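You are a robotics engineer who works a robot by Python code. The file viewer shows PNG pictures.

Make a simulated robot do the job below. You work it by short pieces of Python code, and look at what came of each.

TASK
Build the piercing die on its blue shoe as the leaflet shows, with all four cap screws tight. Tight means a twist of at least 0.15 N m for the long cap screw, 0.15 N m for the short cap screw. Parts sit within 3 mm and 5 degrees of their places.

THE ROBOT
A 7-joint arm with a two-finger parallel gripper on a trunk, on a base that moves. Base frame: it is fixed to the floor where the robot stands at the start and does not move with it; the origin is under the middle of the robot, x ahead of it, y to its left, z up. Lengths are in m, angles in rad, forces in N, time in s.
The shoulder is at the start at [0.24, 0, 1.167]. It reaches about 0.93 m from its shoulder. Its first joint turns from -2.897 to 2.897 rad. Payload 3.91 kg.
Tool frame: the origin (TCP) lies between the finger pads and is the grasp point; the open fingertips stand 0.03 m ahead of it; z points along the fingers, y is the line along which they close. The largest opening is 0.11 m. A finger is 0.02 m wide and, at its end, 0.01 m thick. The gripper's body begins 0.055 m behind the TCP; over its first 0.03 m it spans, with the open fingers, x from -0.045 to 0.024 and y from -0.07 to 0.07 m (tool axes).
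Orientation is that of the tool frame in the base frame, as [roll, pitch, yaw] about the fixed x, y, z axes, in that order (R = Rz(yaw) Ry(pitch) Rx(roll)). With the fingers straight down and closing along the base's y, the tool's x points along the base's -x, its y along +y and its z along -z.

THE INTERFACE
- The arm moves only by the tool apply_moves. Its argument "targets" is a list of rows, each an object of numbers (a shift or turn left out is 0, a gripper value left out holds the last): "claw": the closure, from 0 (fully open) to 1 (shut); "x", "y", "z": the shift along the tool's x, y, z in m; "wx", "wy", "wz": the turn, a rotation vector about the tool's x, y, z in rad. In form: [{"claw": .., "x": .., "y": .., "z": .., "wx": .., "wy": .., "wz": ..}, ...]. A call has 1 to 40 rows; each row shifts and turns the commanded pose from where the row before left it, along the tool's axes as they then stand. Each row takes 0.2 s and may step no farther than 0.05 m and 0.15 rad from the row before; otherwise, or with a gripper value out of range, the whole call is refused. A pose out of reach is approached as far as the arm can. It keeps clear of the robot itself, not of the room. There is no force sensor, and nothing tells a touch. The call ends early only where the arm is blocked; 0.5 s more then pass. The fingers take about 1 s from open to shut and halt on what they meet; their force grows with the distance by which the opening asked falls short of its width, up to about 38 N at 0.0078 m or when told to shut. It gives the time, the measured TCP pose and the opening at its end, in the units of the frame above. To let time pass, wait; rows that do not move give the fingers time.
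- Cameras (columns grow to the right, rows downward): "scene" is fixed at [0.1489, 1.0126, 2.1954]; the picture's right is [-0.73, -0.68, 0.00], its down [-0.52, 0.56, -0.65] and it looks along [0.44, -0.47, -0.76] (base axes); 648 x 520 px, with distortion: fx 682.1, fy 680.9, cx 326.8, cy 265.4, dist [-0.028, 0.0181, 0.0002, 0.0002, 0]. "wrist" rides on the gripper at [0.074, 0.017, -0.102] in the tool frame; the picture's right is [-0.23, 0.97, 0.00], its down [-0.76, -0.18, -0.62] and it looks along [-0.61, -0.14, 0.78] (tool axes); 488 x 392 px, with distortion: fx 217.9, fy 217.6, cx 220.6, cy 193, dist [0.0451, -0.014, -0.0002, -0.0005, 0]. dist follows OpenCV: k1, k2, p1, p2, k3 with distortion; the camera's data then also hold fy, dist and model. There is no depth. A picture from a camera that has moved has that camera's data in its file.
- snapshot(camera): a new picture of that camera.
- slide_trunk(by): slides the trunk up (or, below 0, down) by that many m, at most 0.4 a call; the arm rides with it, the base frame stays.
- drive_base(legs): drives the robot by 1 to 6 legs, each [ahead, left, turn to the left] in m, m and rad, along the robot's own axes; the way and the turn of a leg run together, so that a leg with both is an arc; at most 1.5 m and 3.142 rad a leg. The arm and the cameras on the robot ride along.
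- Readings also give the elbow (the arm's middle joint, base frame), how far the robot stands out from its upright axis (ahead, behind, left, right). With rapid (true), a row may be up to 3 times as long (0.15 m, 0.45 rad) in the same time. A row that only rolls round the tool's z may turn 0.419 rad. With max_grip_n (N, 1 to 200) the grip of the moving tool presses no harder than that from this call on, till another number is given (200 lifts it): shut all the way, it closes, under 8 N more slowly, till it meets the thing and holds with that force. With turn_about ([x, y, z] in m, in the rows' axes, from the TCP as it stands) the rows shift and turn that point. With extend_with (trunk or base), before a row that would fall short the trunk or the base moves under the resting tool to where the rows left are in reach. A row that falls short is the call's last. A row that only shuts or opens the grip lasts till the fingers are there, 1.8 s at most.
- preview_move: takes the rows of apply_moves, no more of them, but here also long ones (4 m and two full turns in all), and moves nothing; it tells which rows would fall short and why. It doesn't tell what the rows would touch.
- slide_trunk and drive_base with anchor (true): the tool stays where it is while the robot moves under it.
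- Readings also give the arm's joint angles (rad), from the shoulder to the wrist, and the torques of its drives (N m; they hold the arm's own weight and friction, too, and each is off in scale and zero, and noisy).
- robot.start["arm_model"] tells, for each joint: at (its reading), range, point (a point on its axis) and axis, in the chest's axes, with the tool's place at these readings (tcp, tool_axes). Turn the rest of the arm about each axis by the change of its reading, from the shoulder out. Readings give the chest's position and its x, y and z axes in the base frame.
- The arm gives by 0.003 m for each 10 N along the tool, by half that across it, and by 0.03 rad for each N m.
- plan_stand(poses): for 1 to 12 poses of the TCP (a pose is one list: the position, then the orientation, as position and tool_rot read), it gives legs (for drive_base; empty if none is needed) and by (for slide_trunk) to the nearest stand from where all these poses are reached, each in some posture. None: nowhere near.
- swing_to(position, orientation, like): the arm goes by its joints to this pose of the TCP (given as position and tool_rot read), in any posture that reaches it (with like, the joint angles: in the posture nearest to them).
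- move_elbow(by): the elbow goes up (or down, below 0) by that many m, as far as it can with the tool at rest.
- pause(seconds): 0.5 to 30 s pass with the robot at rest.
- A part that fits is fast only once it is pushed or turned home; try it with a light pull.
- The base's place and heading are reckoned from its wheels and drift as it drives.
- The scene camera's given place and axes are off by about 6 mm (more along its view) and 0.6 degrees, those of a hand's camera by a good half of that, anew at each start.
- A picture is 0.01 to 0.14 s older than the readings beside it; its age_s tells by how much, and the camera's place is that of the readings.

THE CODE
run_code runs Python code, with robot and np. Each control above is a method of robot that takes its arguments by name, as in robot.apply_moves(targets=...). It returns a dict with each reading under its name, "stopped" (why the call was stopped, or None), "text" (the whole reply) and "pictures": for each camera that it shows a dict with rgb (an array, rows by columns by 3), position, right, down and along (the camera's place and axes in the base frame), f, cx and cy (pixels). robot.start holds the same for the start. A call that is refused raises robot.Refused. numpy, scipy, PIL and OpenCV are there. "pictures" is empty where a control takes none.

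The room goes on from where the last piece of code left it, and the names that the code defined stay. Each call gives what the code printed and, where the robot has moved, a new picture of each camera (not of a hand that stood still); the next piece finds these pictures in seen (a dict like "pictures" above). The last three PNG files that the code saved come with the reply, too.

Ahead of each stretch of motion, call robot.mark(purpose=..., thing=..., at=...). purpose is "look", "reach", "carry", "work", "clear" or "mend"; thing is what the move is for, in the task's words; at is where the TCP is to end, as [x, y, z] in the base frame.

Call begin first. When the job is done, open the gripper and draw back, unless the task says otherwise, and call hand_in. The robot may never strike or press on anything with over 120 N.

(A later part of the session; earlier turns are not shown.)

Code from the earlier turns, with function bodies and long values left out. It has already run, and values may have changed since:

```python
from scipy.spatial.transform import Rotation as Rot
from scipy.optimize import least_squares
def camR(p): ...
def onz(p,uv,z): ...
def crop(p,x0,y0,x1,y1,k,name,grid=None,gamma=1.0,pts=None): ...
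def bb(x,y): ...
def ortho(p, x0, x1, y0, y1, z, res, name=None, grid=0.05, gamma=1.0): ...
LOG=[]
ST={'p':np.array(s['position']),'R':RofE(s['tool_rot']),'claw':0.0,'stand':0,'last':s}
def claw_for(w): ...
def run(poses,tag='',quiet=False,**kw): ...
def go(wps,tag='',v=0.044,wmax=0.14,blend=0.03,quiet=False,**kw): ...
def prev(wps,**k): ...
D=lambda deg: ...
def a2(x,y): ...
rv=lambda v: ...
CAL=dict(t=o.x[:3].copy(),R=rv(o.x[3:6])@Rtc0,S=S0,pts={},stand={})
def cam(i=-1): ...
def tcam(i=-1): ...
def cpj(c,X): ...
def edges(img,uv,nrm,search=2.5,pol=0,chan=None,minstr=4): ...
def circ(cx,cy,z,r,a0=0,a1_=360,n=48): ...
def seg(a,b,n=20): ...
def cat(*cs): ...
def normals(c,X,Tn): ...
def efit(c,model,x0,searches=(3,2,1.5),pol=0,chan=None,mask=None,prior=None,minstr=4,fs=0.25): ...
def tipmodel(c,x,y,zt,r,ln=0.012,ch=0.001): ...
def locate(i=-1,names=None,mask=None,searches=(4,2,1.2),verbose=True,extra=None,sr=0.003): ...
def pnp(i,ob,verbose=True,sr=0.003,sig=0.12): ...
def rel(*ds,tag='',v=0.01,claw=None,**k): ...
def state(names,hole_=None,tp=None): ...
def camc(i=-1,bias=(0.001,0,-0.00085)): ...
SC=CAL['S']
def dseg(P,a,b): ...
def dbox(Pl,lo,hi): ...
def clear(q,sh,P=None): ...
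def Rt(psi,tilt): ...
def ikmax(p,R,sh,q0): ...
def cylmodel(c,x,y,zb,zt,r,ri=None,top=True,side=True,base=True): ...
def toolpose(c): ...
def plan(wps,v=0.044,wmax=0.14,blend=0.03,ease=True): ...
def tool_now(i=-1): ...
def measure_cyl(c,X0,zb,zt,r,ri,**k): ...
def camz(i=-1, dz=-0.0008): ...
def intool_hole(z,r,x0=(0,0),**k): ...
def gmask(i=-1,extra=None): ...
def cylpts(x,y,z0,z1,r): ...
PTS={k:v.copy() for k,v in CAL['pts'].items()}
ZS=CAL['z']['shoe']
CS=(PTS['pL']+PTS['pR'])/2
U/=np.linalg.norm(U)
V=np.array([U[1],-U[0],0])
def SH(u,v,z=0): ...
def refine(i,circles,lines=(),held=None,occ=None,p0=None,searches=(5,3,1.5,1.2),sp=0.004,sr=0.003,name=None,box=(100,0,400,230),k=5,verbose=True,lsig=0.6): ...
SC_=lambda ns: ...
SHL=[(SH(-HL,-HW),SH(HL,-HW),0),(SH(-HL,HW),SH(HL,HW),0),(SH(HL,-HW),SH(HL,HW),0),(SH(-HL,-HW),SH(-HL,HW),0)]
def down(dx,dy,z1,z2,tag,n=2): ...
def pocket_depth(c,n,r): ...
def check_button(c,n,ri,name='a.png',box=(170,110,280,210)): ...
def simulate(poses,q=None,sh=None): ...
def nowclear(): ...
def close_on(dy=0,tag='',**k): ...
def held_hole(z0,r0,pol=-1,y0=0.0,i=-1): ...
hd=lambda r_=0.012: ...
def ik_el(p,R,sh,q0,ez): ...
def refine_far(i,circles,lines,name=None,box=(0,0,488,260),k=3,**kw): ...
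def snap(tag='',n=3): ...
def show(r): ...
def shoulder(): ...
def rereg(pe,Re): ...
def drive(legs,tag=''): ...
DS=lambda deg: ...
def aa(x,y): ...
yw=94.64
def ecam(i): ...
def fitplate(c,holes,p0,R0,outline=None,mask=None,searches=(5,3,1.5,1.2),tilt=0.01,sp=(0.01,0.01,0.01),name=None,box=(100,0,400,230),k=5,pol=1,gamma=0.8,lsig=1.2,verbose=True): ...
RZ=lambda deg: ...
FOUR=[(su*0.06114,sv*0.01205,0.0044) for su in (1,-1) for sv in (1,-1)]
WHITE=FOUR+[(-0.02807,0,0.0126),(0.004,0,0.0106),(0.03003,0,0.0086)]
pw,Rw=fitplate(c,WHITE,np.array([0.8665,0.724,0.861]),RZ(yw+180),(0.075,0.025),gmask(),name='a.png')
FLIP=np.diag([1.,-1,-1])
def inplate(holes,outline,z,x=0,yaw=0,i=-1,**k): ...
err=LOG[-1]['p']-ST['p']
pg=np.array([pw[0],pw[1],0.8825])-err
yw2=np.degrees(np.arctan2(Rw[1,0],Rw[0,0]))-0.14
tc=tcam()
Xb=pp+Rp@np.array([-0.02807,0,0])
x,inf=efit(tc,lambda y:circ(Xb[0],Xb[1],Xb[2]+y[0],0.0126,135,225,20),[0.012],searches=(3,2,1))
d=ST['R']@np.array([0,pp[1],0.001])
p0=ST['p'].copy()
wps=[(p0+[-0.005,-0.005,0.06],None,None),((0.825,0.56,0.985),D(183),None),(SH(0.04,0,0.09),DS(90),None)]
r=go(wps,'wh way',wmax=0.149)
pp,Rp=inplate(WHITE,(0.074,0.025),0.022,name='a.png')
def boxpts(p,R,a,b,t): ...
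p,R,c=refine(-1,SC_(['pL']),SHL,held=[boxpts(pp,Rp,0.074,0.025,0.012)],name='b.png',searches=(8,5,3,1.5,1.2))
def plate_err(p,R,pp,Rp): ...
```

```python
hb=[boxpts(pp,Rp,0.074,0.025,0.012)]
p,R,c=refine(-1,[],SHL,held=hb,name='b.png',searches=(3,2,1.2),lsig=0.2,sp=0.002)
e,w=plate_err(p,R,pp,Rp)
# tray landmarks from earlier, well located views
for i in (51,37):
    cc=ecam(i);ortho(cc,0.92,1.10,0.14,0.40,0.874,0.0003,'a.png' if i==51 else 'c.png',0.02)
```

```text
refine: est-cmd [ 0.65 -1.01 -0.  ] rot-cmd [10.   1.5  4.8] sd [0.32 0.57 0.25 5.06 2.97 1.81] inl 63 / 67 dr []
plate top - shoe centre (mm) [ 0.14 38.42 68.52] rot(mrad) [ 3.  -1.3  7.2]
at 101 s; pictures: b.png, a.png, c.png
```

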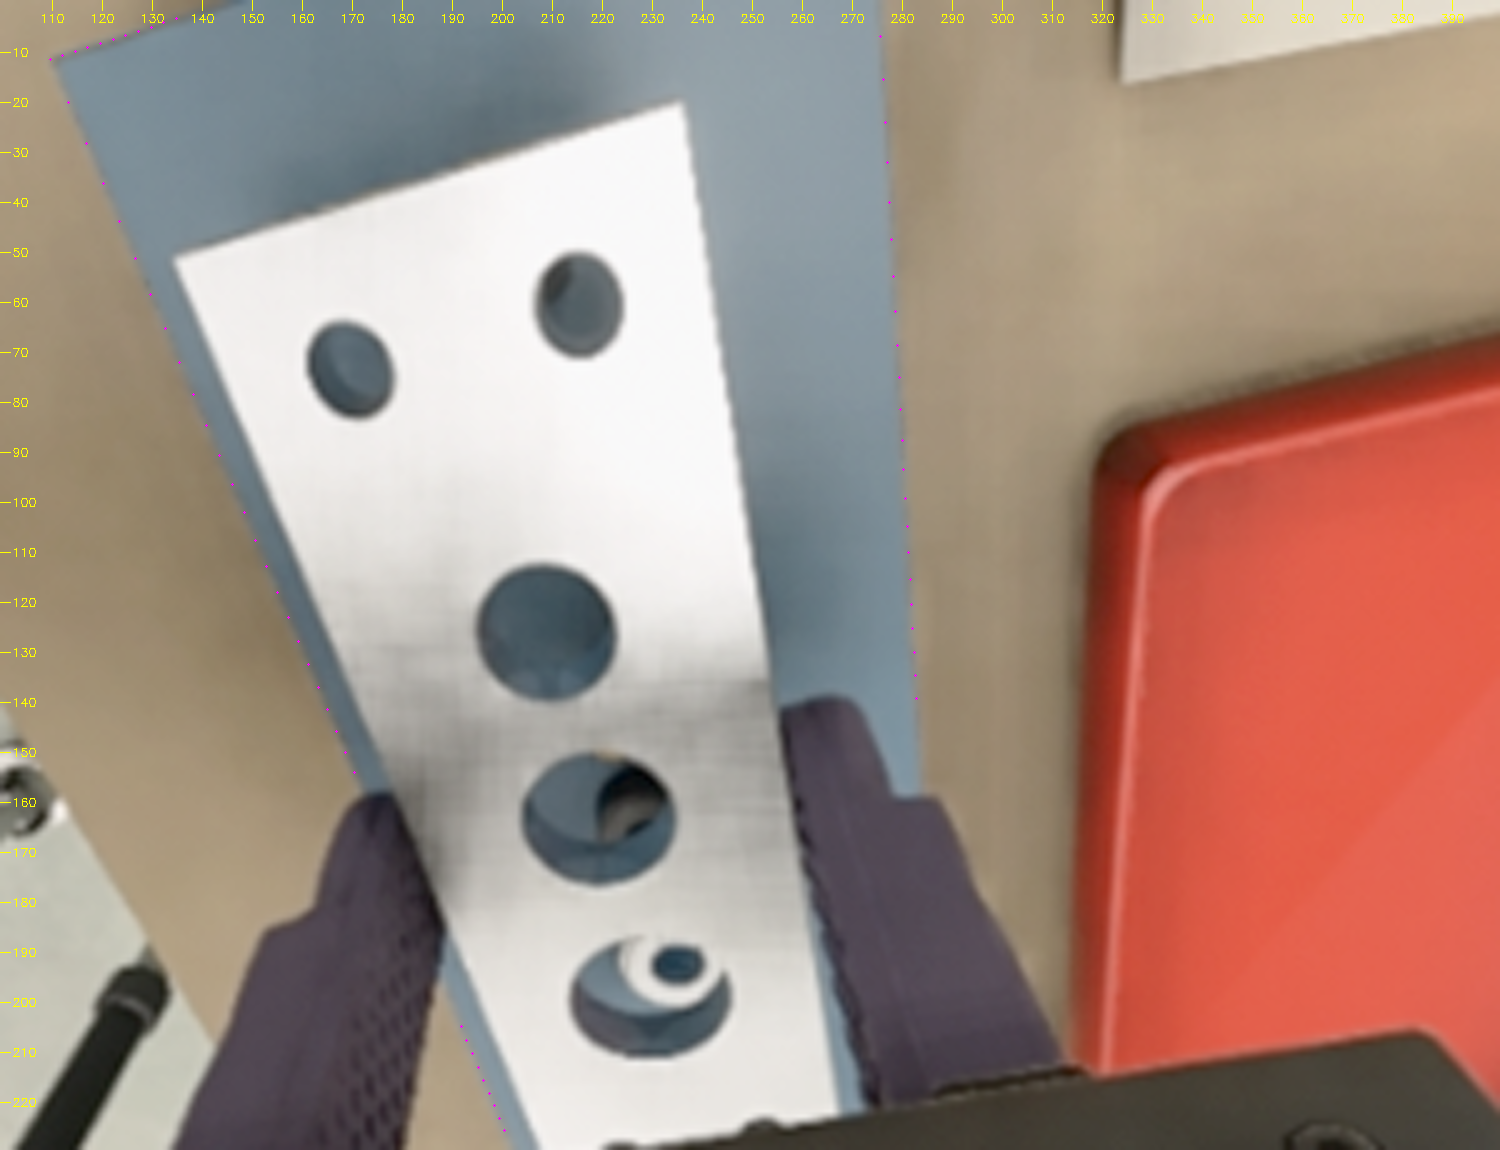

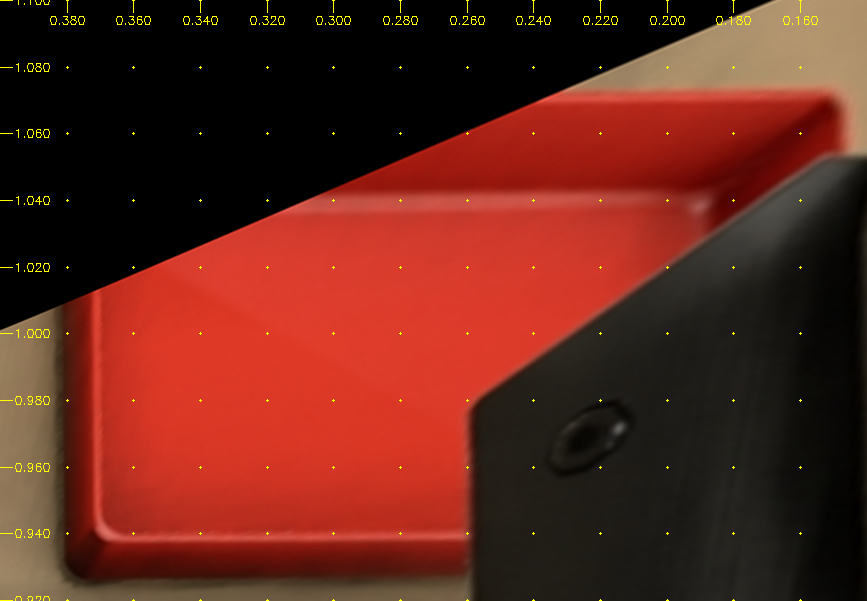

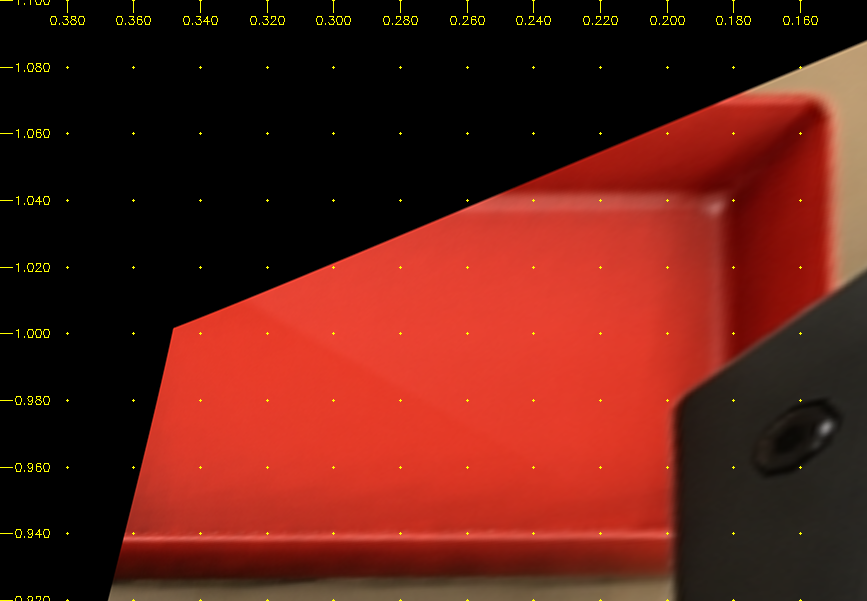

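```python
Rn=rv([0,0,-0.0055])@ST['R']
pc=ST['p']+np.array([-0.4-e[0],-0.2-e[1],49.8-e[2]])*1e-3
r=go([(pc+[0,0,0.008],Rn,None),(pc,None,None)],'wh hover2',v=0.02)
pp,Rp=inplate(WHITE,(0.074,0.025),0.0215);hb=[boxpts(pp,Rp,0.074,0.025,0.012)]
p,R,c=refine(-1,[],SHL,held=hb,name='b.png',searches=(3,2,1.2),lsig=0.2,sp=0.001,p0=ST['p']+[0.0006,-0.001,0])
e,w=plate_err(p,R,pp,Rp)
Hb=pp+Rp@np.array([0.06114,-0.01205,-0.012]);tc=tcam()
crop(c,195,40,240,85,20,'a.png',5,gamma=0.8,pts=np.vstack([cpj(tc,circ(*Hb,0.0046)[0]),cpj(c,circ(*(PTS['dL']+[-0.0004,-0.0005,0.034]),0.003,n=16)[0])]))
```

```text
t 102.0 pos [0.8402 0.3265 0.9559] err [ 0.9 -2.   1. ] rot [2.  0.6 1.8] w 0.0496 stop None view 58
   q [-1.574, 1.789, 1.703, 2.25, -1.662, -1.333, 0.916] tq [-0.77, 8.64, -6.37, -1.92, 0.22, -0.09, 0.23] elbow z 1.2425
plate p [-0.0007 -0.0002  0.0214] drot(mrad) [5.1 6.9 2.7] sd [0.04 0.03 0.1  6.41 2.27 0.67] inl 241 / 243 dia [ 8.82  8.98  8.8   8.8  24.49 20.6  16.76] outline [-0.11 -0.05]
refine: est-cmd [ 0.75 -1.    0.99] rot-cmd [5.  0.6 2.2] sd [0.26 1.   0.21 3.74 2.9  1.55] inl 47 / 49 dr []
plate top - shoe centre (mm) [-0.24 -0.25 50.85] rot(mrad) [-1.9  5.7 -0.6]
at 102 s; pictures: scene, wrist, b.png, a.png
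```

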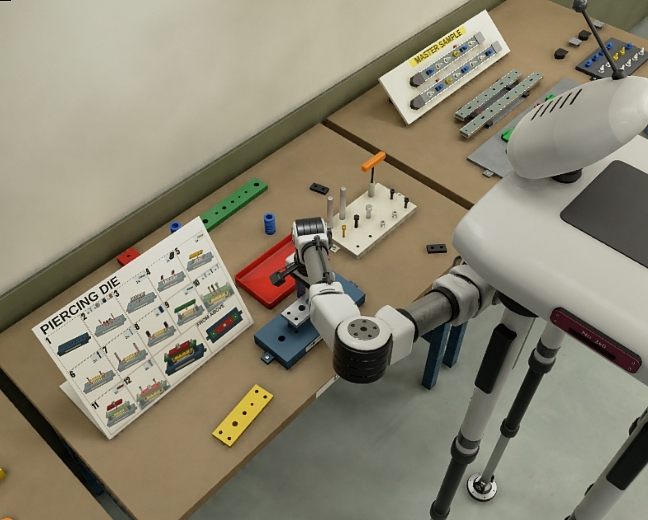

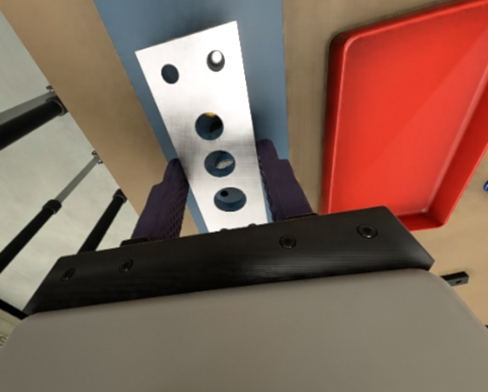

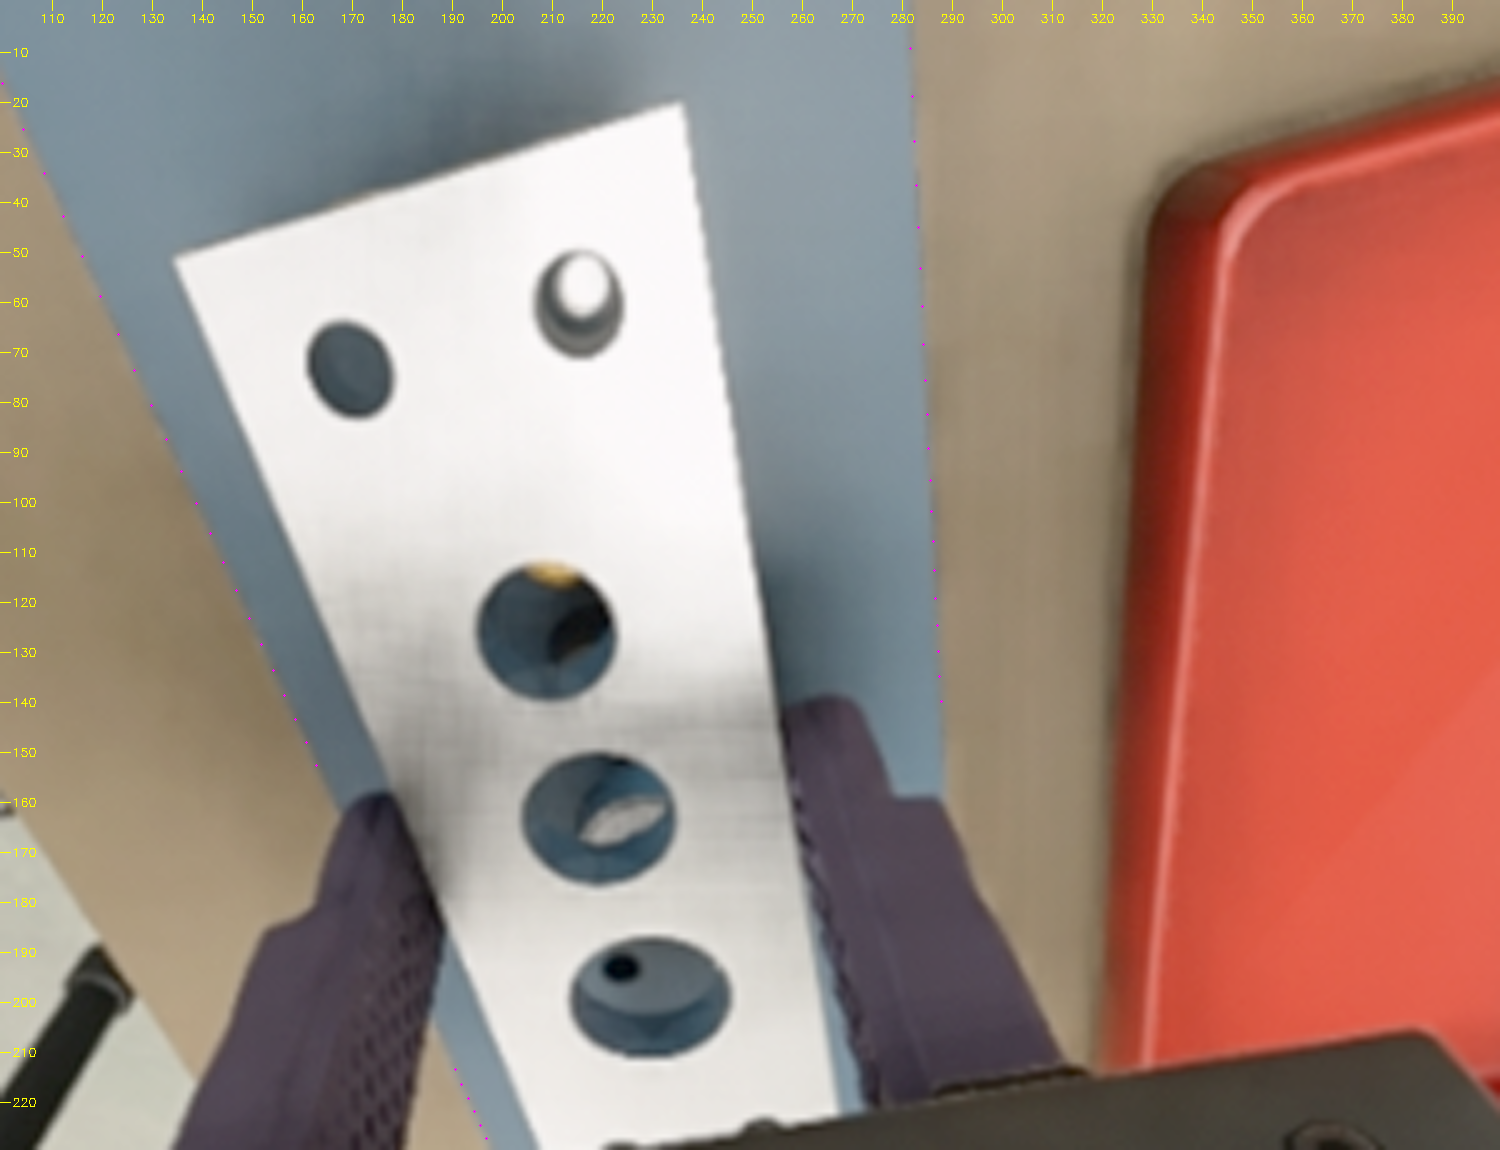

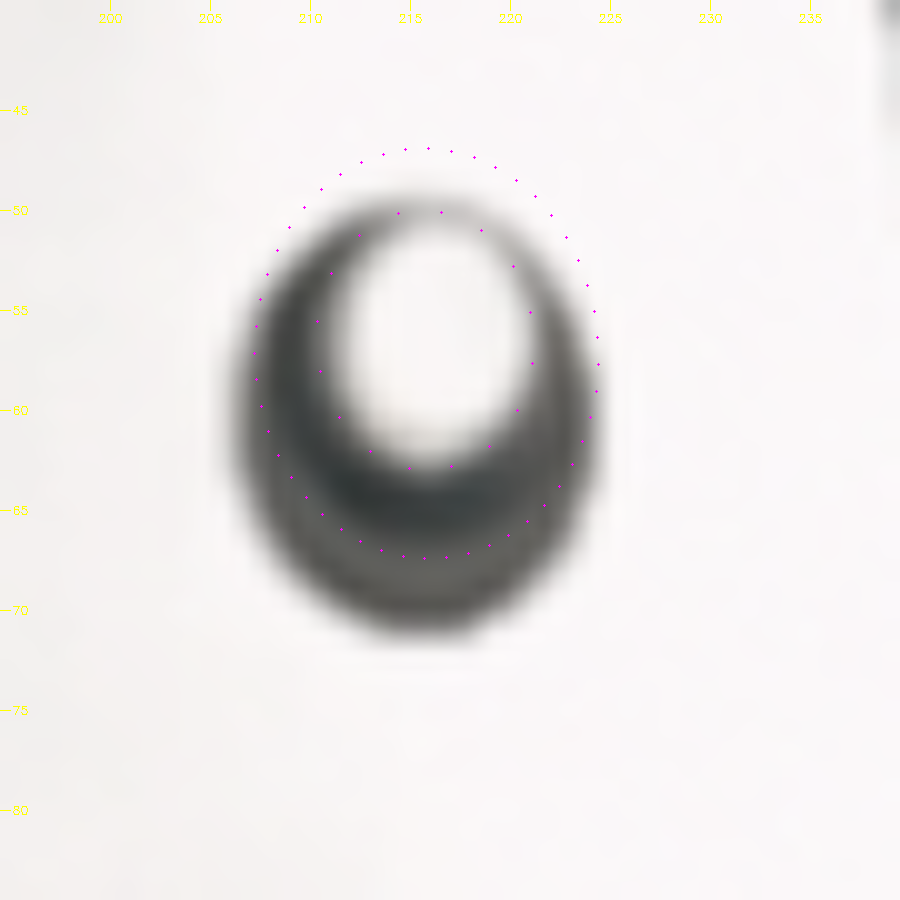

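```python
robot.mark(purpose='work',thing='white die plate',at=[0.840,0.327,0.917])
def plate_state(holes,outline,t,z0=0.0215,circles=(),name='b.png',lines=None):
    global pp,Rp
    pp,Rp=inplate(holes,outline,z0,verbose=False);hb=[boxpts(pp,Rp,*outline,t)]
    p,R,c=refine(-1,list(circles),SHL if lines is None else lines,held=hb,name=name,searches=(4,2,1.2),lsig=0.2,sp=0.002)
    print('in hand',pp,(Rot.from_matrix(FLIP@Rp).as_rotvec()*1e3).round(1));return plate_err(p,R,pp,Rp)
r=down(0.1,0,3.5,11,'wh in',n=2)
e,w=plate_state(WHITE,(0.074,0.025),0.012)
if e[2]<41.5:
    r=down(0.2,0.2,7,e[2]-21,'wh in2',n=2)
    e,w=plate_state(WHITE,(0.074,0.025),0.012)
```

```text
t 102.9 pos [0.8383 0.3287 0.9442] err [-1.1  0.2  0.3] rot [-0.   0.6  1.8] w 0.0496 stop None view 59
   q [-1.571, 1.773, 1.73, 2.248, -1.634, -1.325, 0.915] tq [-0.98, 8.82, -6.05, -1.2, 0.21, -0.13, 0.26] elbow z 1.2369
refine: est-cmd [0.44 0.13 1.23] rot-cmd [8.  0.5 1.2] sd [0.25 2.   0.23 4.52 2.99 1.71] inl 44 / 45 dr []
in hand [-0.0008 -0.0002  0.0215] [1.8 7.5 2.9]
plate top - shoe centre (mm) [-0.47  0.9  40.02] rot(mrad) [ 0.5  2.2 -1.4]
t 103.9 pos [0.8402 0.3281 0.9241] err [ 0.6 -0.6 -0.8] rot [-0.   0.6  1.8] w 0.0496 stop None view 60
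   q [-1.557, 1.752, 1.782, 2.243, -1.585, -1.295, 0.901] tq [-0.87, 9.49, -6.08, -1.46, 0.16, -0.3, 0.23] elbow z 1.2269
refine: est-cmd [ 0.09 -0.28 -0.56] rot-cmd [3.6 0.6 2.6] sd [0.19 2.   0.22 3.97 2.99 1.66] inl 40 / 40 dr []
in hand [-0.0008 -0.0002  0.0217] [ 3.  10.1  4.1]
plate top - shoe centre (mm) [-0.63  0.55 18.99] rot(mrad) [-6.5  3.5  1.2]
at 104 s; pictures: scene, wrist, b.png
```

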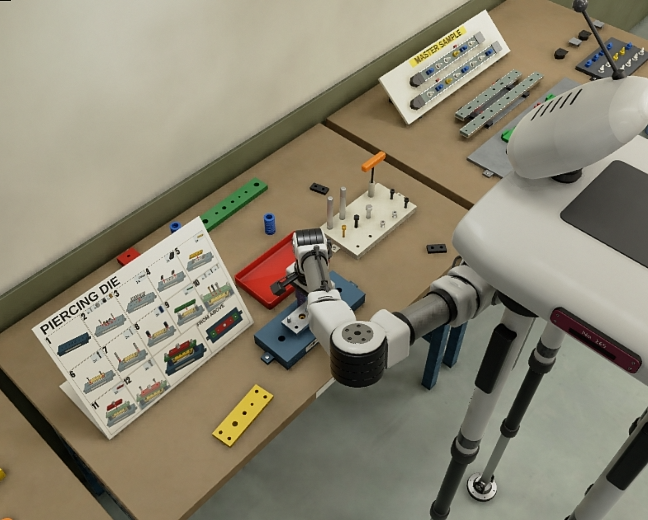

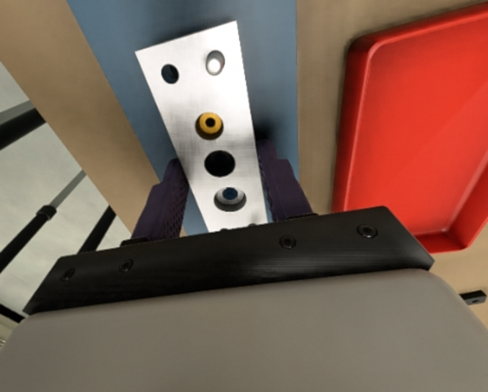

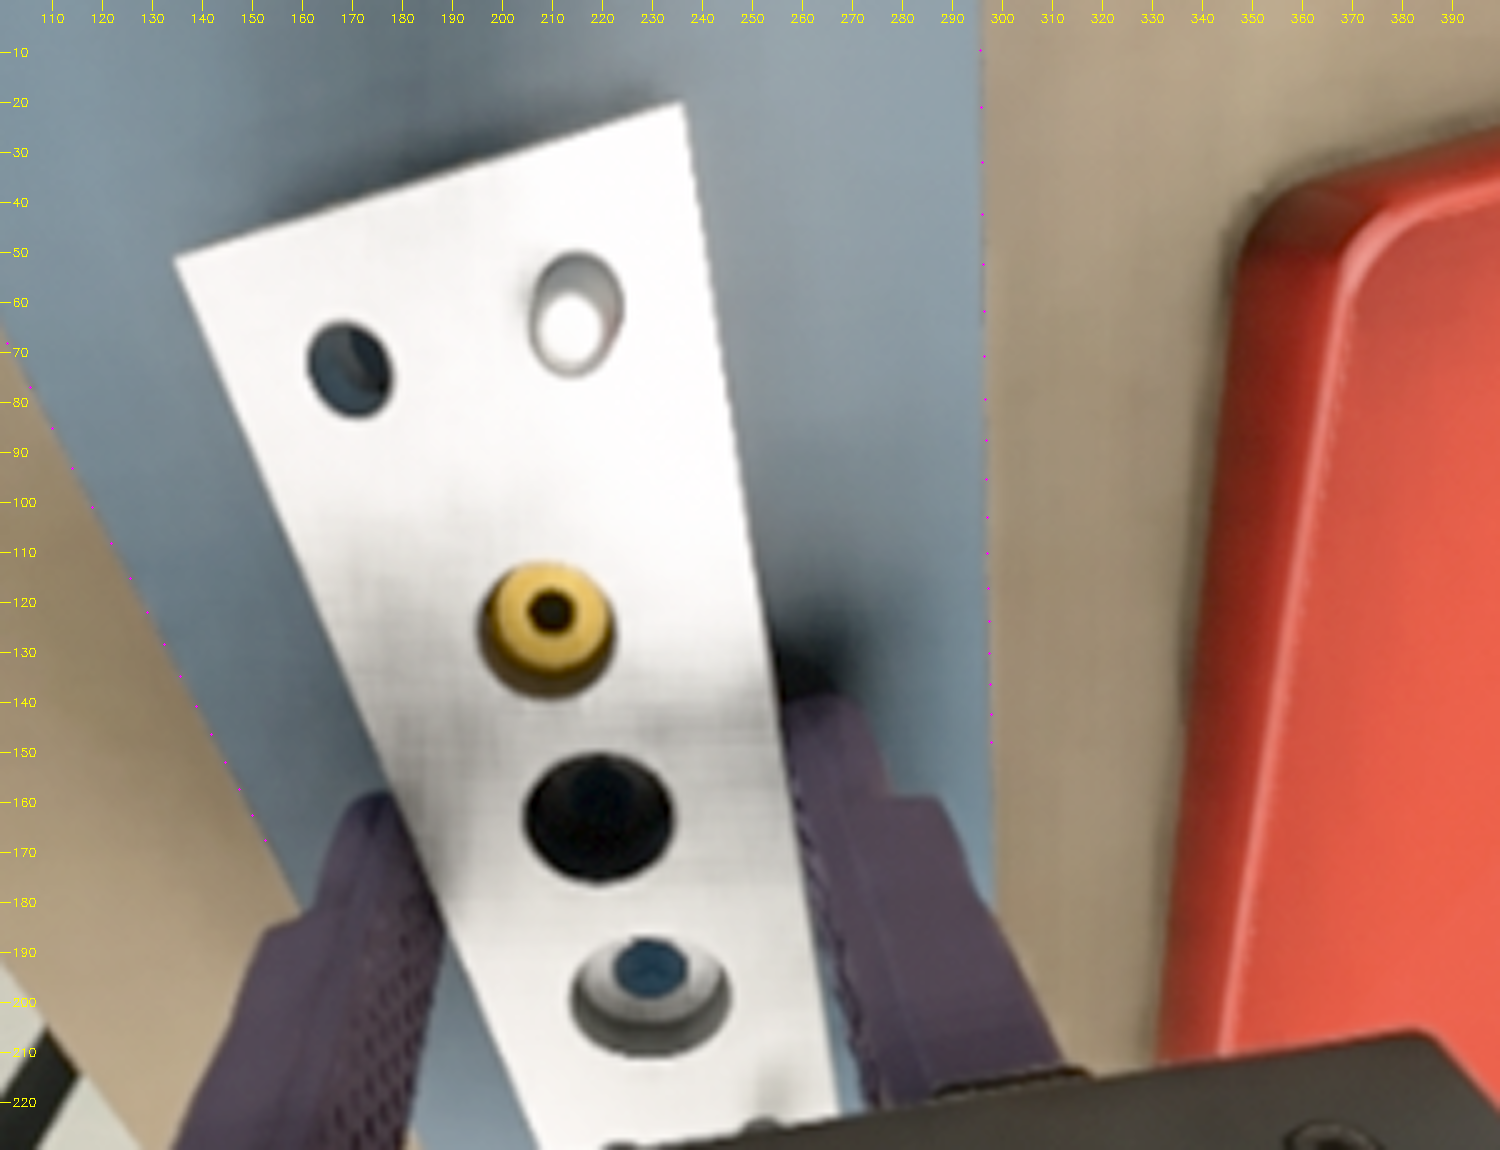

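```python
r=down(0.5,0,4,9,'wh in3',n=1)
e,w=plate_state(WHITE,(0.074,0.025),0.012)
assert e[2]<13.2
robot.mark(purpose='clear',thing='white die plate',at=[0.840,0.327,0.98])
r=run([(ST['p']+[0,0,0.0015],ST['R'],claw_for(0.066)),(ST['p']+[0,0,0.0015],ST['R'],None)],'wh rel')
e,w=plate_state(WHITE,(0.074,0.025),0.012)
G1=onz(SC,[bb(679,282),bb(716,296)],0.855);G2=onz(SC,[bb(1262,589),bb(1306,585)],0.855)
for G in (G1,G2): d=G[1]-G[0];print(G.mean(0),np.degrees(np.arctan2(d[1],d[0])),np.linalg.norm(d))
G2w=onz(CAL['cam'][1],[a2(238,240),a2(134,184)],0.855);d=G2w[1]-G2w[0];print(G2w.mean(0),np.degrees(np.arctan2(d[1],d[0])),np.linalg.norm(d))
print(onz(CAL['cam'][1],[a2(88,108),a2(310,222),a2(283,310),a2(72,202)],0.855))
```

```text
t 104.7 pos [0.8404 0.3275 0.9171] err [ 0.3 -1.1  1.2] rot [ 2.  -0.6  2.8] w 0.0496 stop None view 61
   q [-1.552, 1.742, 1.799, 2.239, -1.566, -1.288, 0.897] tq [0.04, 8.88, -5.57, -1.38, 0.49, -0.17, 0.24] elbow z 1.2245
refine: est-cmd [ 0.16 -0.57  0.85] rot-cmd [ 4.4 -0.6  4. ] sd [0.18 2.   0.2  3.14 2.99 1.65] inl 36 / 38 dr []
in hand [-0.0008 -0.0002  0.0215] [ 1.9 10.7  3.1]
plate top - shoe centre (mm) [-0.08  0.27 11.6 ] rot(mrad) [-6.3  1.3  1.6]
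t 105.4 pos [0.8398 0.3275 0.9189] err [-0.3 -1.2  1.5] rot [ 2.  -1.6  0.8] w 0.0656 stop None view 62
   q [-1.552, 1.742, 1.796, 2.239, -1.566, -1.288, 0.897] tq [0.41, 8.88, -4.86, -1.35, 0.02, -0.25, 0.3] elbow z 1.2223
refine: est-cmd [ 0.41 -0.57  0.04] rot-cmd [ 5.1 -1.7  2.6] sd [0.19 2.   0.22 3.86 2.99 2.03] inl 32 / 38 dr []
in hand [-0.0009 -0.0004  0.0225] [-0.4 11.2  2.5]
plate top - shoe centre (mm) [ 0.02  0.25 11.28] rot(mrad) [-6.1 -2.2 -0.4]
[ 1.1507 -0.0255  0.855 ] -165.1988501671423 0.024273330625191793
[ 0.7661 -0.074   0.855 ] -129.41568109800068 0.023886204982190552
[ 0.7648 -0.0733  0.855 ] -132.7396632455555 0.02447816719652427
[[ 0.7401 -0.0839  0.855 ]
 [ 0.7733 -0.0452  0.855 ]
 [ 0.7905 -0.0614  0.855 ]
 [ 0.7568 -0.0989  0.855 ]]
at 105 s; pictures: scene, wrist, b.png
```

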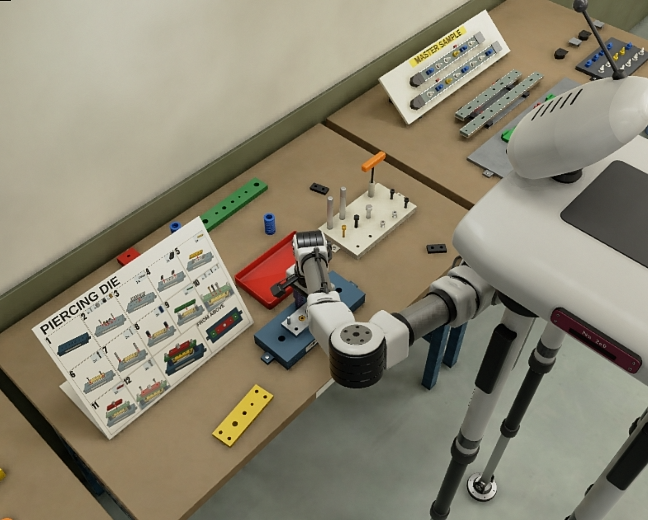

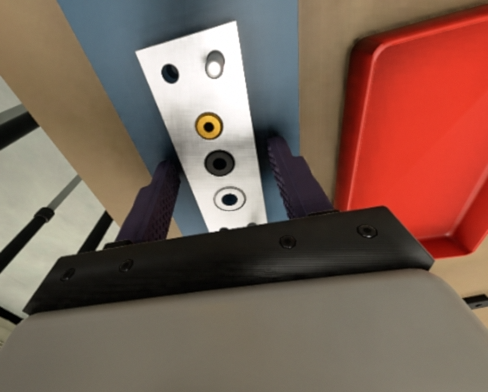

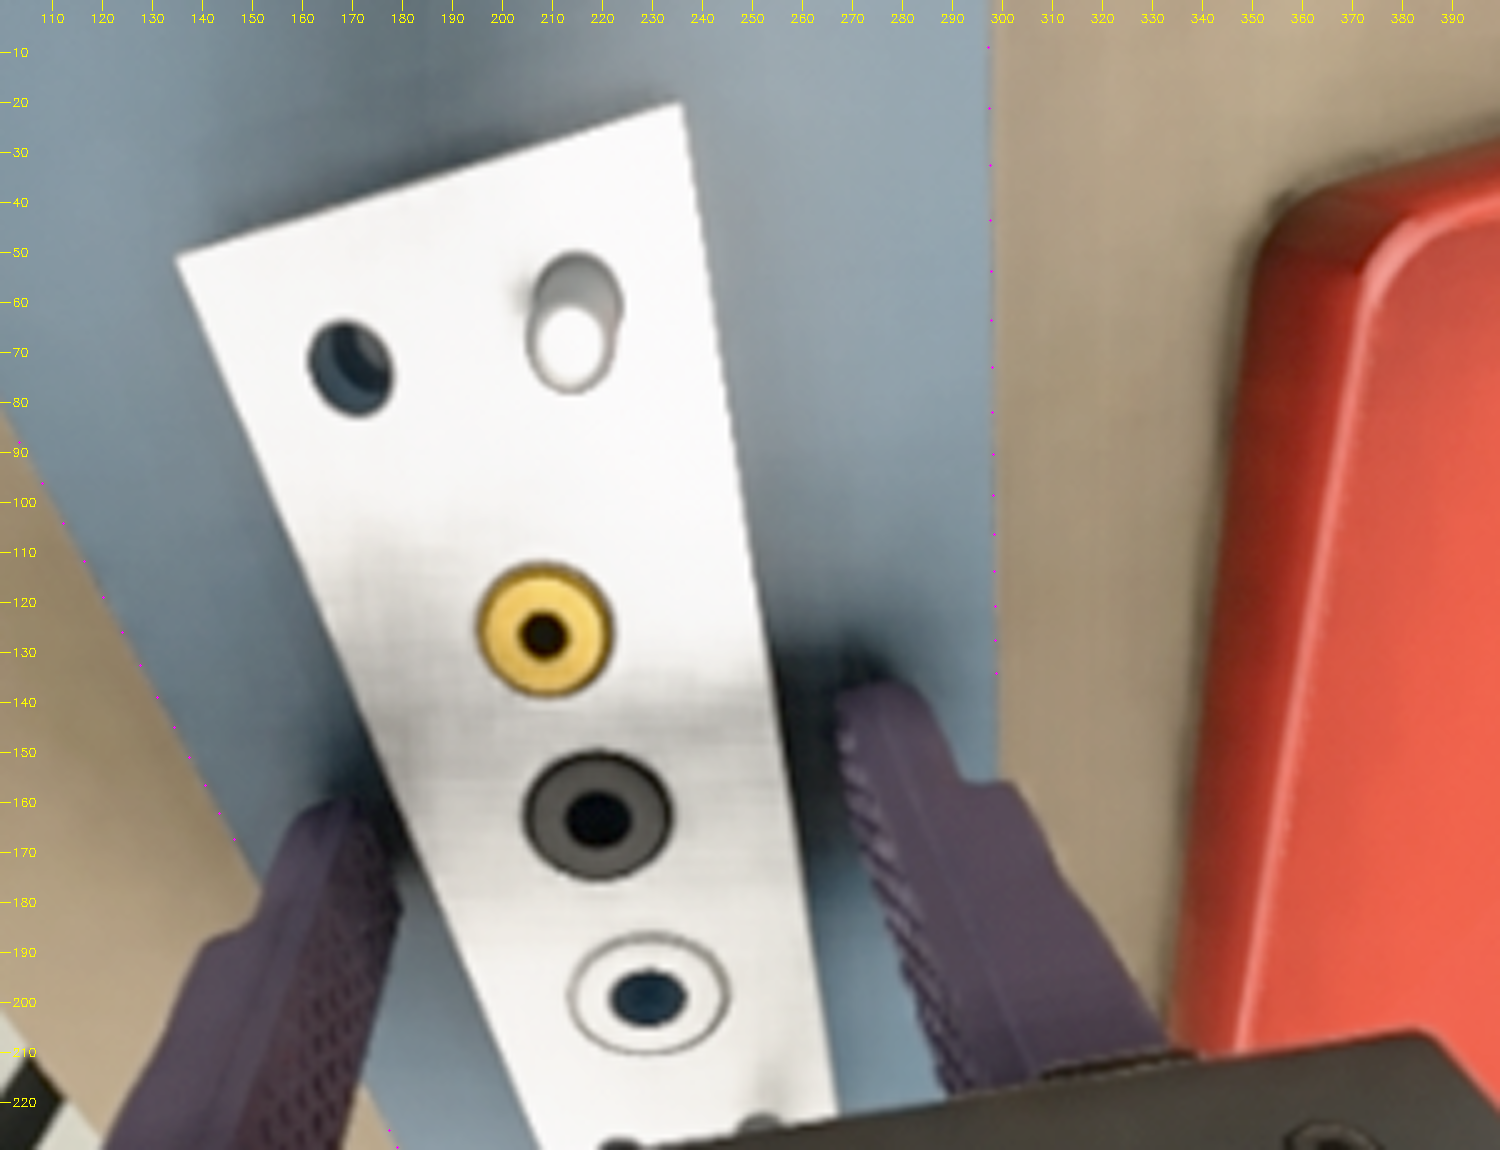

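```python
robot.mark(purpose='reach',thing='black guide strip',at=[0.765,-0.0735,0.881])
p0=ST['p'].copy()
wps=[(p0+[0,0,0.06],None,None),((0.795,0.10,0.985),D(165),claw_for(0.045)),((0.765,-0.0735,0.94),D(228),None)]
simulate(plan(wps,wmax=0.149));prev(wps,wmax=0.149)
r=go(wps,'g2 hover',wmax=0.149)
GUIDE=[(0.01205,0,0.0044),(-0.01205,0,0.0044)]
c=cam();pw,Rw=fitplate(c,GUIDE,np.array([0.765,-0.0735,0.855]),RZ(228),(0.025,0.012),gmask(),name='a.png',box=(160,70,290,190),k=9,searches=(8,5,3,1.5,1.2),gamma=0.6,lsig=0.5,sp=(0.01,0.01,0.002),tilt=0.003)
print(np.degrees(np.arctan2(Rw[1,0],Rw[0,0])))
```

```text
sim q [-0.36  1.96  1.84  2.33 -1.69 -1.12 -2.72] elbow [0.832 0.247 1.299] min clear [0.317 0.292 0.212 0.192 0.116 0.131] err 0.0
19 every row is in reach
t 109.7 pos [ 0.7655 -0.073   0.9412] err [0.5 0.5 1.2] rot [-2.   5.3  6.5] w 0.0444 stop None view 63
   q [-0.403, 1.827, 1.765, 2.325, -1.637, -1.253, -2.728] tq [-0.47, 7.95, -4.47, -1.02, 0.16, -0.09, 0.24] elbow z 1.2556
plate p [ 0.7623 -0.0707  0.8584] drot(mrad) [-0.2 -1.2 -3.3] sd [0.28 0.21 0.86 3.   3.32 2.75] inl 161 / 184 dia [8.64 8.3 ] outline [1.91 0.2 ]
-132.18940172242455
at 110 s; pictures: scene, wrist, a.png
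```

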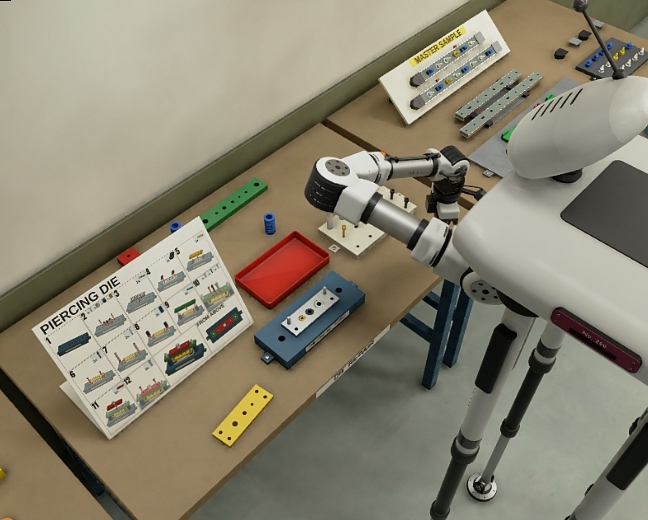

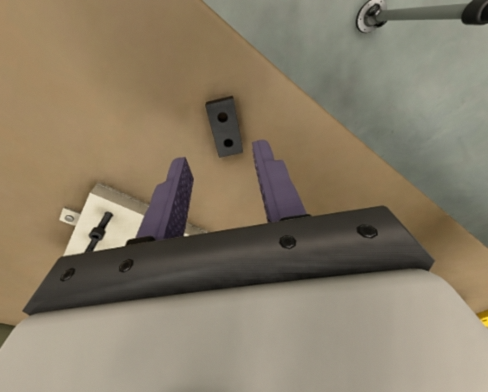

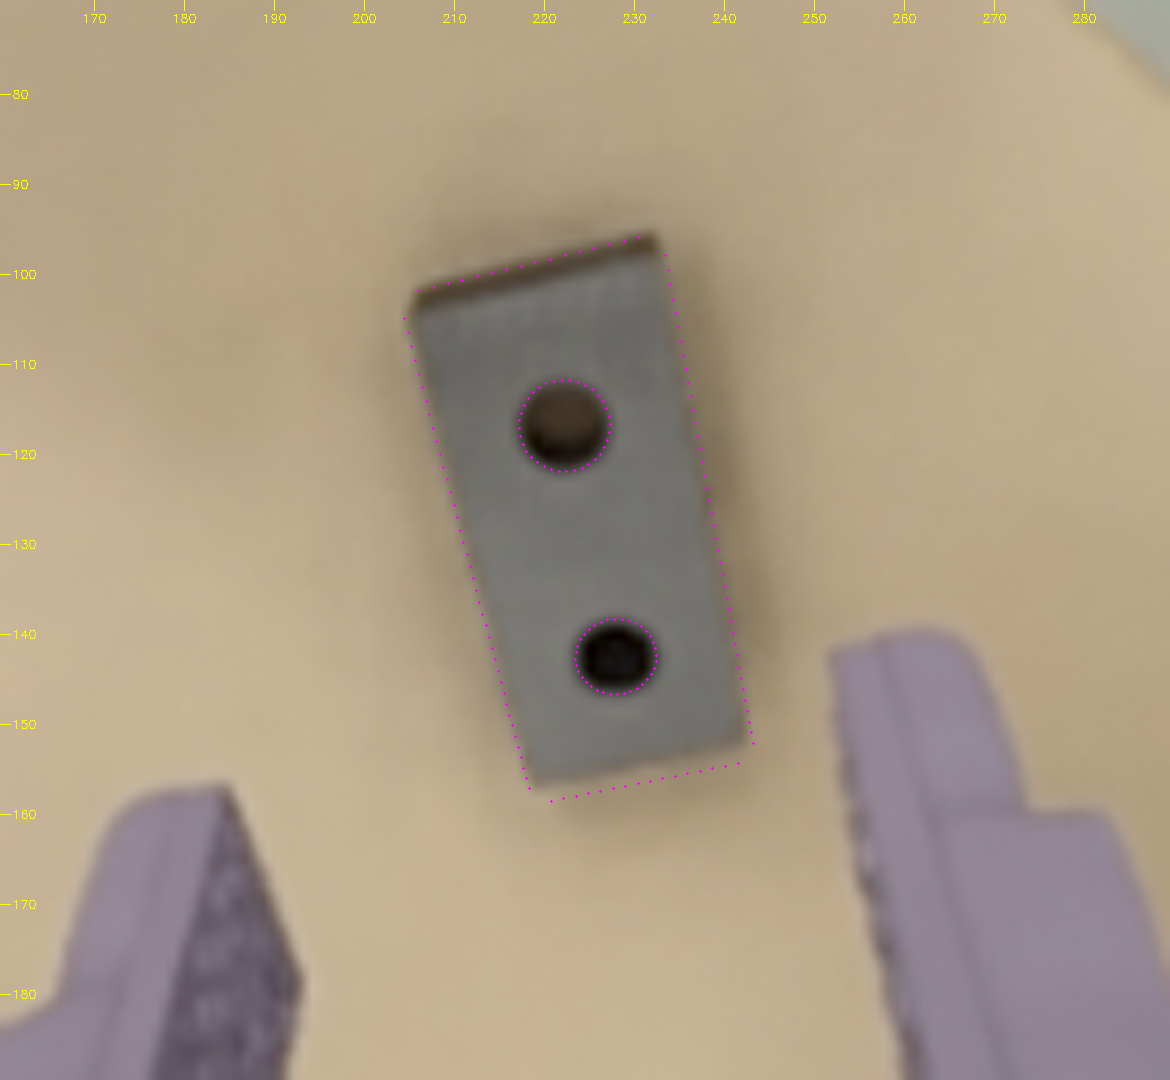

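```python
import inspect
def fitplate(c,holes,p0,R0,outline=None,mask=None,searches=(5,3,1.5,1.2),tilt=0.01,sp=(0.01,0.01,0.01),name=None,box=(100,0,400,230),k=5,pol=1,gamma=0.8,lsig=1.2,verbose=True,epol=(0,0,0,0)):
    n=len(holes);x=np.zeros(6+n+2)
    def pose(x): return p0+x[:3],R0@rv(x[3:6])
    def model(x):
        cs=[circ(h[0],h[1],0,h[2]+x[6+j],n=36) for j,h in enumerate(holes)]
        if outline:
            a,b=outline[0]+x[-2],outline[1]+x[-1];m=0.002
            cs+=[seg((-a+m,-b,0),(a-m,-b,0),40),seg((a-m,b,0),(-a+m,b,0),40),seg((a,-b+m,0),(a,b-m,0),16),seg((-a,b-m,0),(-a,-b+m,0),16)]
        X,Tn=cat(*cs);p,R=pose(x);return X@R.T+p,Tn@R.T
    N=len(model(x)[0]);pl=np.full(36*n,pol)
    if outline: pl=np.r_[pl,np.repeat(epol,(40,40,16,16))]
    sig=np.r_[np.full(36*n,0.3),np.full(N-36*n,lsig)]
    for s_ in searches:
        X,Tn=model(x);uv,nr=normals(c,X,Tn);cz=(X-c['position'])@camR(c)
        ok=(uv[:,0]>3)&(uv[:,0]<484)&(uv[:,1]>3)&(uv[:,1]<388)&(cz[:,2]>0.03)&(np.hypot(cz[:,0],cz[:,1])<1.8*cz[:,2])
        if mask is not None: ok&=mask(np.nan_to_num(uv))
        E=uv.copy();good=np.zeros(N,bool)
        for pv in (-1,0,1):
            m=ok&(pl==pv)
            if m.any(): E[m],_,good[m]=edges(c['rgb'],uv[m],nr[m],s_,pv,None,3)
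        f=lambda y:np.r_[(((cpj(c,model(y)[0])-E)*nr).sum(1)/sig)[good],y[:3]/np.array(sp),y[3:5]/tilt,y[5]/0.1,y[6:]/0.0005]
        so=least_squares(f,x,loss='cauchy',f_scale=1.5,x_scale=1e-3);x=so.x
    p,R=pose(x);sd=np.sqrt(np.diag(np.linalg.inv(so.jac.T@so.jac)));res=so.fun[:good.sum()]*sig[good];ST['inl']=(np.abs(res)<0.5).sum()/max(ok.sum(),1)
    if verbose: print('plate p',p,'drot(mrad)',(x[3:6]*1e3).round(1),'sd',(sd[:6]*1e3).round(2),'inl',(np.abs(res)<0.5).sum(),'/',ok.sum(),'dia',((np.array([h[2] for h in holes])+x[6:6+n])*2e3).round(2),'outline',(x[-2:]*1e3).round(2))
    if name: crop(c,*box,k,name,10,gamma=gamma,pts=cpj(c,model(x)[0])[ok])
    return p,R
GK=dict(box=(160,100,290,220),k=9,gamma=0.6,lsig=0.5,tilt=0.004,epol=(0,0,-1,0))
pw,Rw=fitplate(c,GUIDE,pw,Rw,(0.025,0.012),gmask(),searches=(3,1.5,1.2),**GK)
yw2=np.degrees(np.arctan2(Rw[1,0],Rw[0,0]));print(yw2)
err=LOG[-1]['p']-ST['p']
pg=np.array([pw[0],pw[1],0.857-0.0055+0.031])-err*[1,1,0.7]
r=go([(pg+[0,0,0.025],D(yw2-0.3),None),(pg,None,None)],'g2 pre',v=0.025)
pp,Rp=inplate(GUIDE,(0.025,0.012),0.0255,name='a.png',searches=(6,3,1.5,1.2),**GK)
```

```text
plate p [ 0.7622 -0.0707  0.8589] drot(mrad) [-0.2 -0.   0.5] sd [0.26 0.2  0.81 3.97 3.96 2.74] inl 179 / 184 dia [8.62 8.27] outline [0.04 0.18]
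-132.15944829181052
t 110.9 pos [ 0.7616 -0.0706  0.882 ] err [-0.1  0.6  0.3] rot [-1.2  4.6  2.5] w 0.0444 stop None view 64
   q [-0.36, 1.747, 1.916, 2.311, -1.473, -1.194, -2.772] tq [0.01, 8.02, -4.65, -0.26, 0.17, -0.13, 0.24] elbow z 1.2236
plate p [-0.0014 -0.001   0.0225] drot(mrad) [-0.2 -2.  -0.4] sd [0.34 0.1  0.57 3.89 4.53 2.52] inl 159 / 184 dia [8.53 8.43] outline [ 0.05 -0.07]
at 111 s; pictures: scene, wrist, a.png
```

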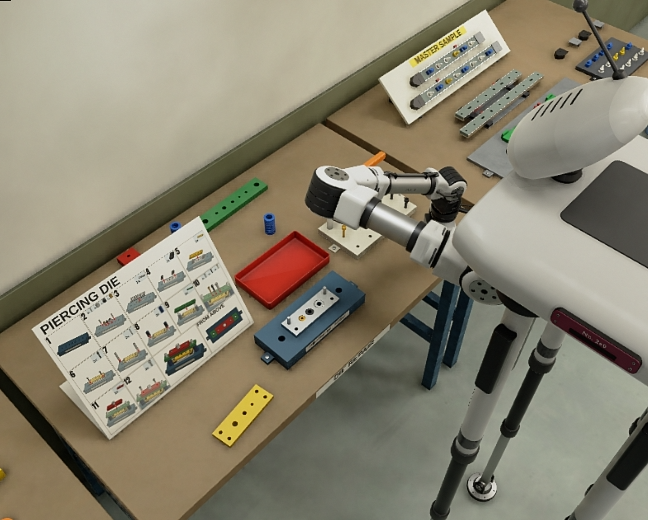

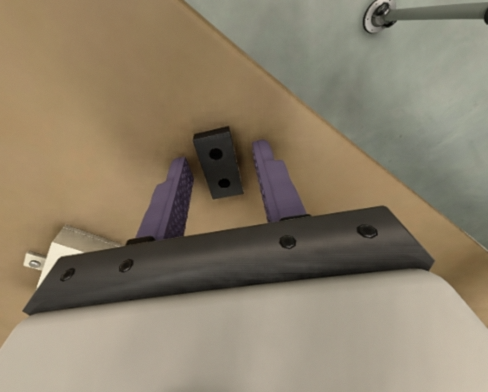

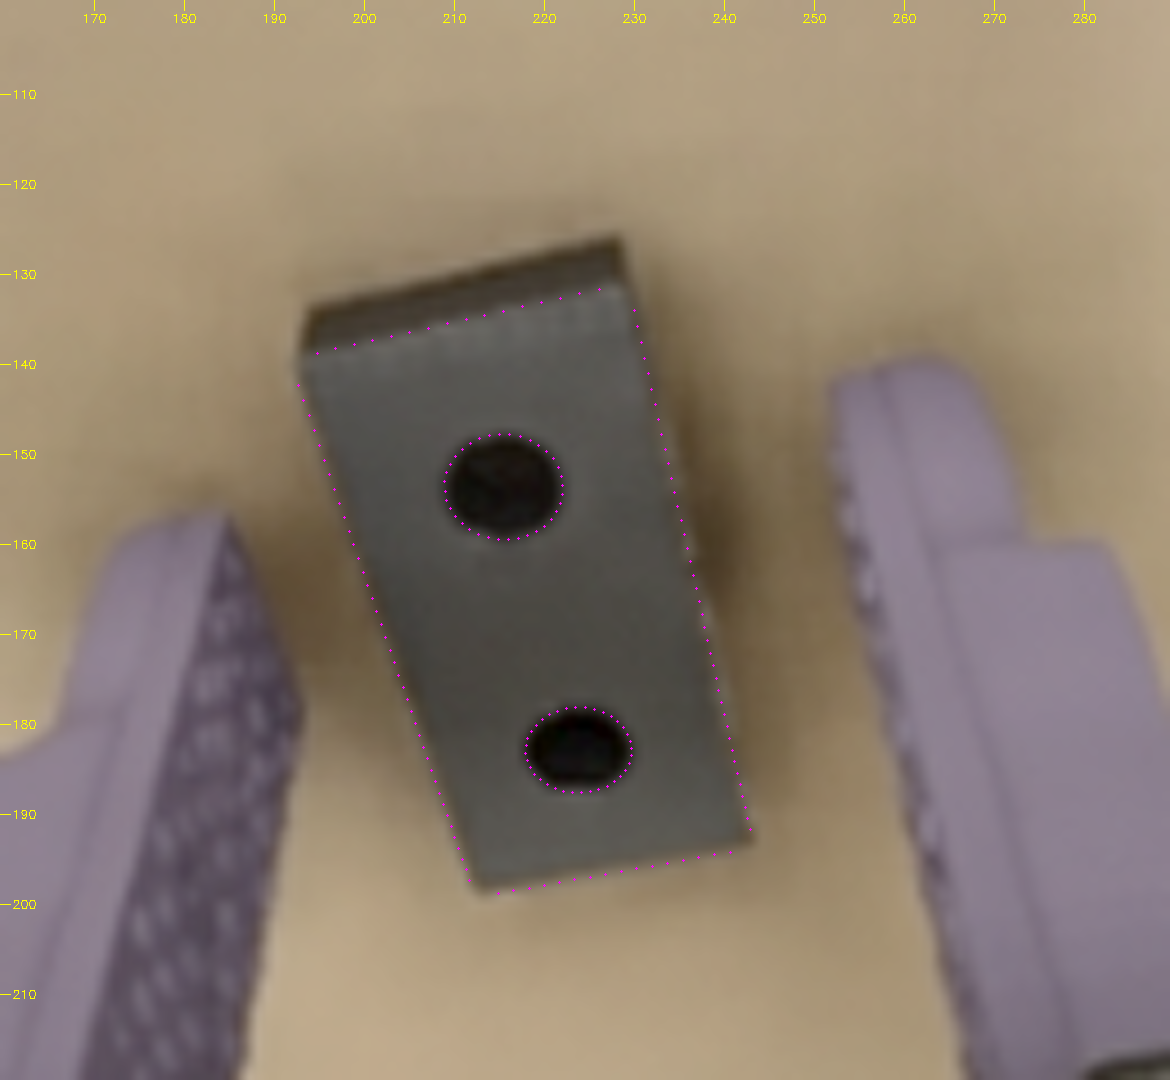

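```python
tc=tcam()
def endline(z): 
    X,Tn=seg((0.025,-0.01,-z),(0.025,0.01,-z),16);return X@Rp.T+pp,Tn@Rp.T
x,inf=efit(tc,lambda y:endline(y[0]),[0.009],searches=(2,1));print('thickness',x,inf['n'])
d=ST['R']@np.array([0,pp[1],-0.0008])
r=run([(ST['p']+d,ST['R'],1.0),(ST['p']+d,ST['R'],None)],'g2 grip')
assert 0.02<r['gripper_width']<0.026
pp,Rp=inplate(GUIDE,(0.025,0.012),0.0233,name='a.png',searches=(4,3,1.5,1.2),**GK)
TG=float(x[0])
robot.mark(purpose='carry',thing='black guide strip',at=[0.841,0.266,0.928])
p0=ST['p'].copy()
pc=SH(-0.06114,0,0.0345+TG+0.006)-DS(180)@pp
wps=[(p0+[0,0.01,0.075],None,None),(pc+[-0.01,-0.04,0.03],DS(180),None),(pc+[0,0,0.015],None,None),(pc,None,None)]
r=go(wps,'g2 hover2')
pp,Rp=inplate(GUIDE,(0.025,0.012),0.0233,searches=(3,1.5,1.2),**GK)
ZW=0.0118
OCC=[lambda:cylpts(*PTS['dL'][:2],ZS,ZS+0.035,0.0048),lambda:cylpts(*PTS['dR'][:2],ZS,ZS+0.035,0.0048),lambda:boxpts(SH(0,0,ZW),np.c_[U,-V,[0,0,1]],0.074,0.025,ZW)]
p,R,c=refine(-1,SC_(['pR','pL']),SHL,held=[boxpts(pp,Rp,0.025,0.012,TG)],name='b.png',box=(60,0,488,230),k=4)
def guide_err(p,R,u):
    P=p+R@pp;Q=R@Rp;e=(P-SH(u,0))*1e3;w=Rot.from_matrix(Q@np.c_[-V,-U,[0,0,1]].T).as_rotvec();print('guide top - place',e.round(2),'rot',(w*1e3).round(1));return e,w
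e,w=guide_err(p,R,-0.06114)
```

```text
thickness [0.0086] 16
t 111.8 pos [ 0.7625 -0.0727  0.8825] err [ 0.  -0.8  0. ] rot [-1.2  4.6  2.5] w 0.023 stop None view 65
   q [-0.36, 1.749, 1.913, 2.309, -1.477, -1.196, -2.77] tq [-0.99, 7.7, -4.16, 0.1, 0.1, -0.12, 0.24] elbow z 1.2224
plate p [-0.0014  0.0001  0.0233] drot(mrad) [-0.8 -2.1 -2.9] sd [0.35 0.09 0.59 4.02 4.62 2.77] inl 118 / 120 dia [8.66 8.47] outline [ 0.05 -0.11]
t 114.5 pos [0.8368 0.2668 0.9562] err [-2.4  0.9  0.2] rot [-0.6 -2.  -1.5] w 0.023 stop None view 66
   q [-1.461, 1.792, 1.693, 2.332, -1.649, -1.332, -0.855] tq [0.04, 8.31, -5.03, -1.33, 0.06, -0.13, 0.22] elbow z 1.2443
plate p [0.0001 0.0005 0.0204] drot(mrad) [-0.5 -3.3 -3.5] sd [0.48 0.13 0.81 3.98 6.13 3.15] inl 96 / 120 dia [8.61 8.19] outline [-0.55 -0.43]
refine: est-cmd [-1.52 -0.09  0.74] rot-cmd [0.7 0.6 0.5] sd [0.25 0.24 0.2  1.91 3.11 0.89] inl 211 / 216 dr [-0.15 -0.07]
guide top - place [-3.03  0.3  52.71] rot [ 1.2  3.9 -3. ]
at 115 s; pictures: scene, wrist, a.png, b.png
```

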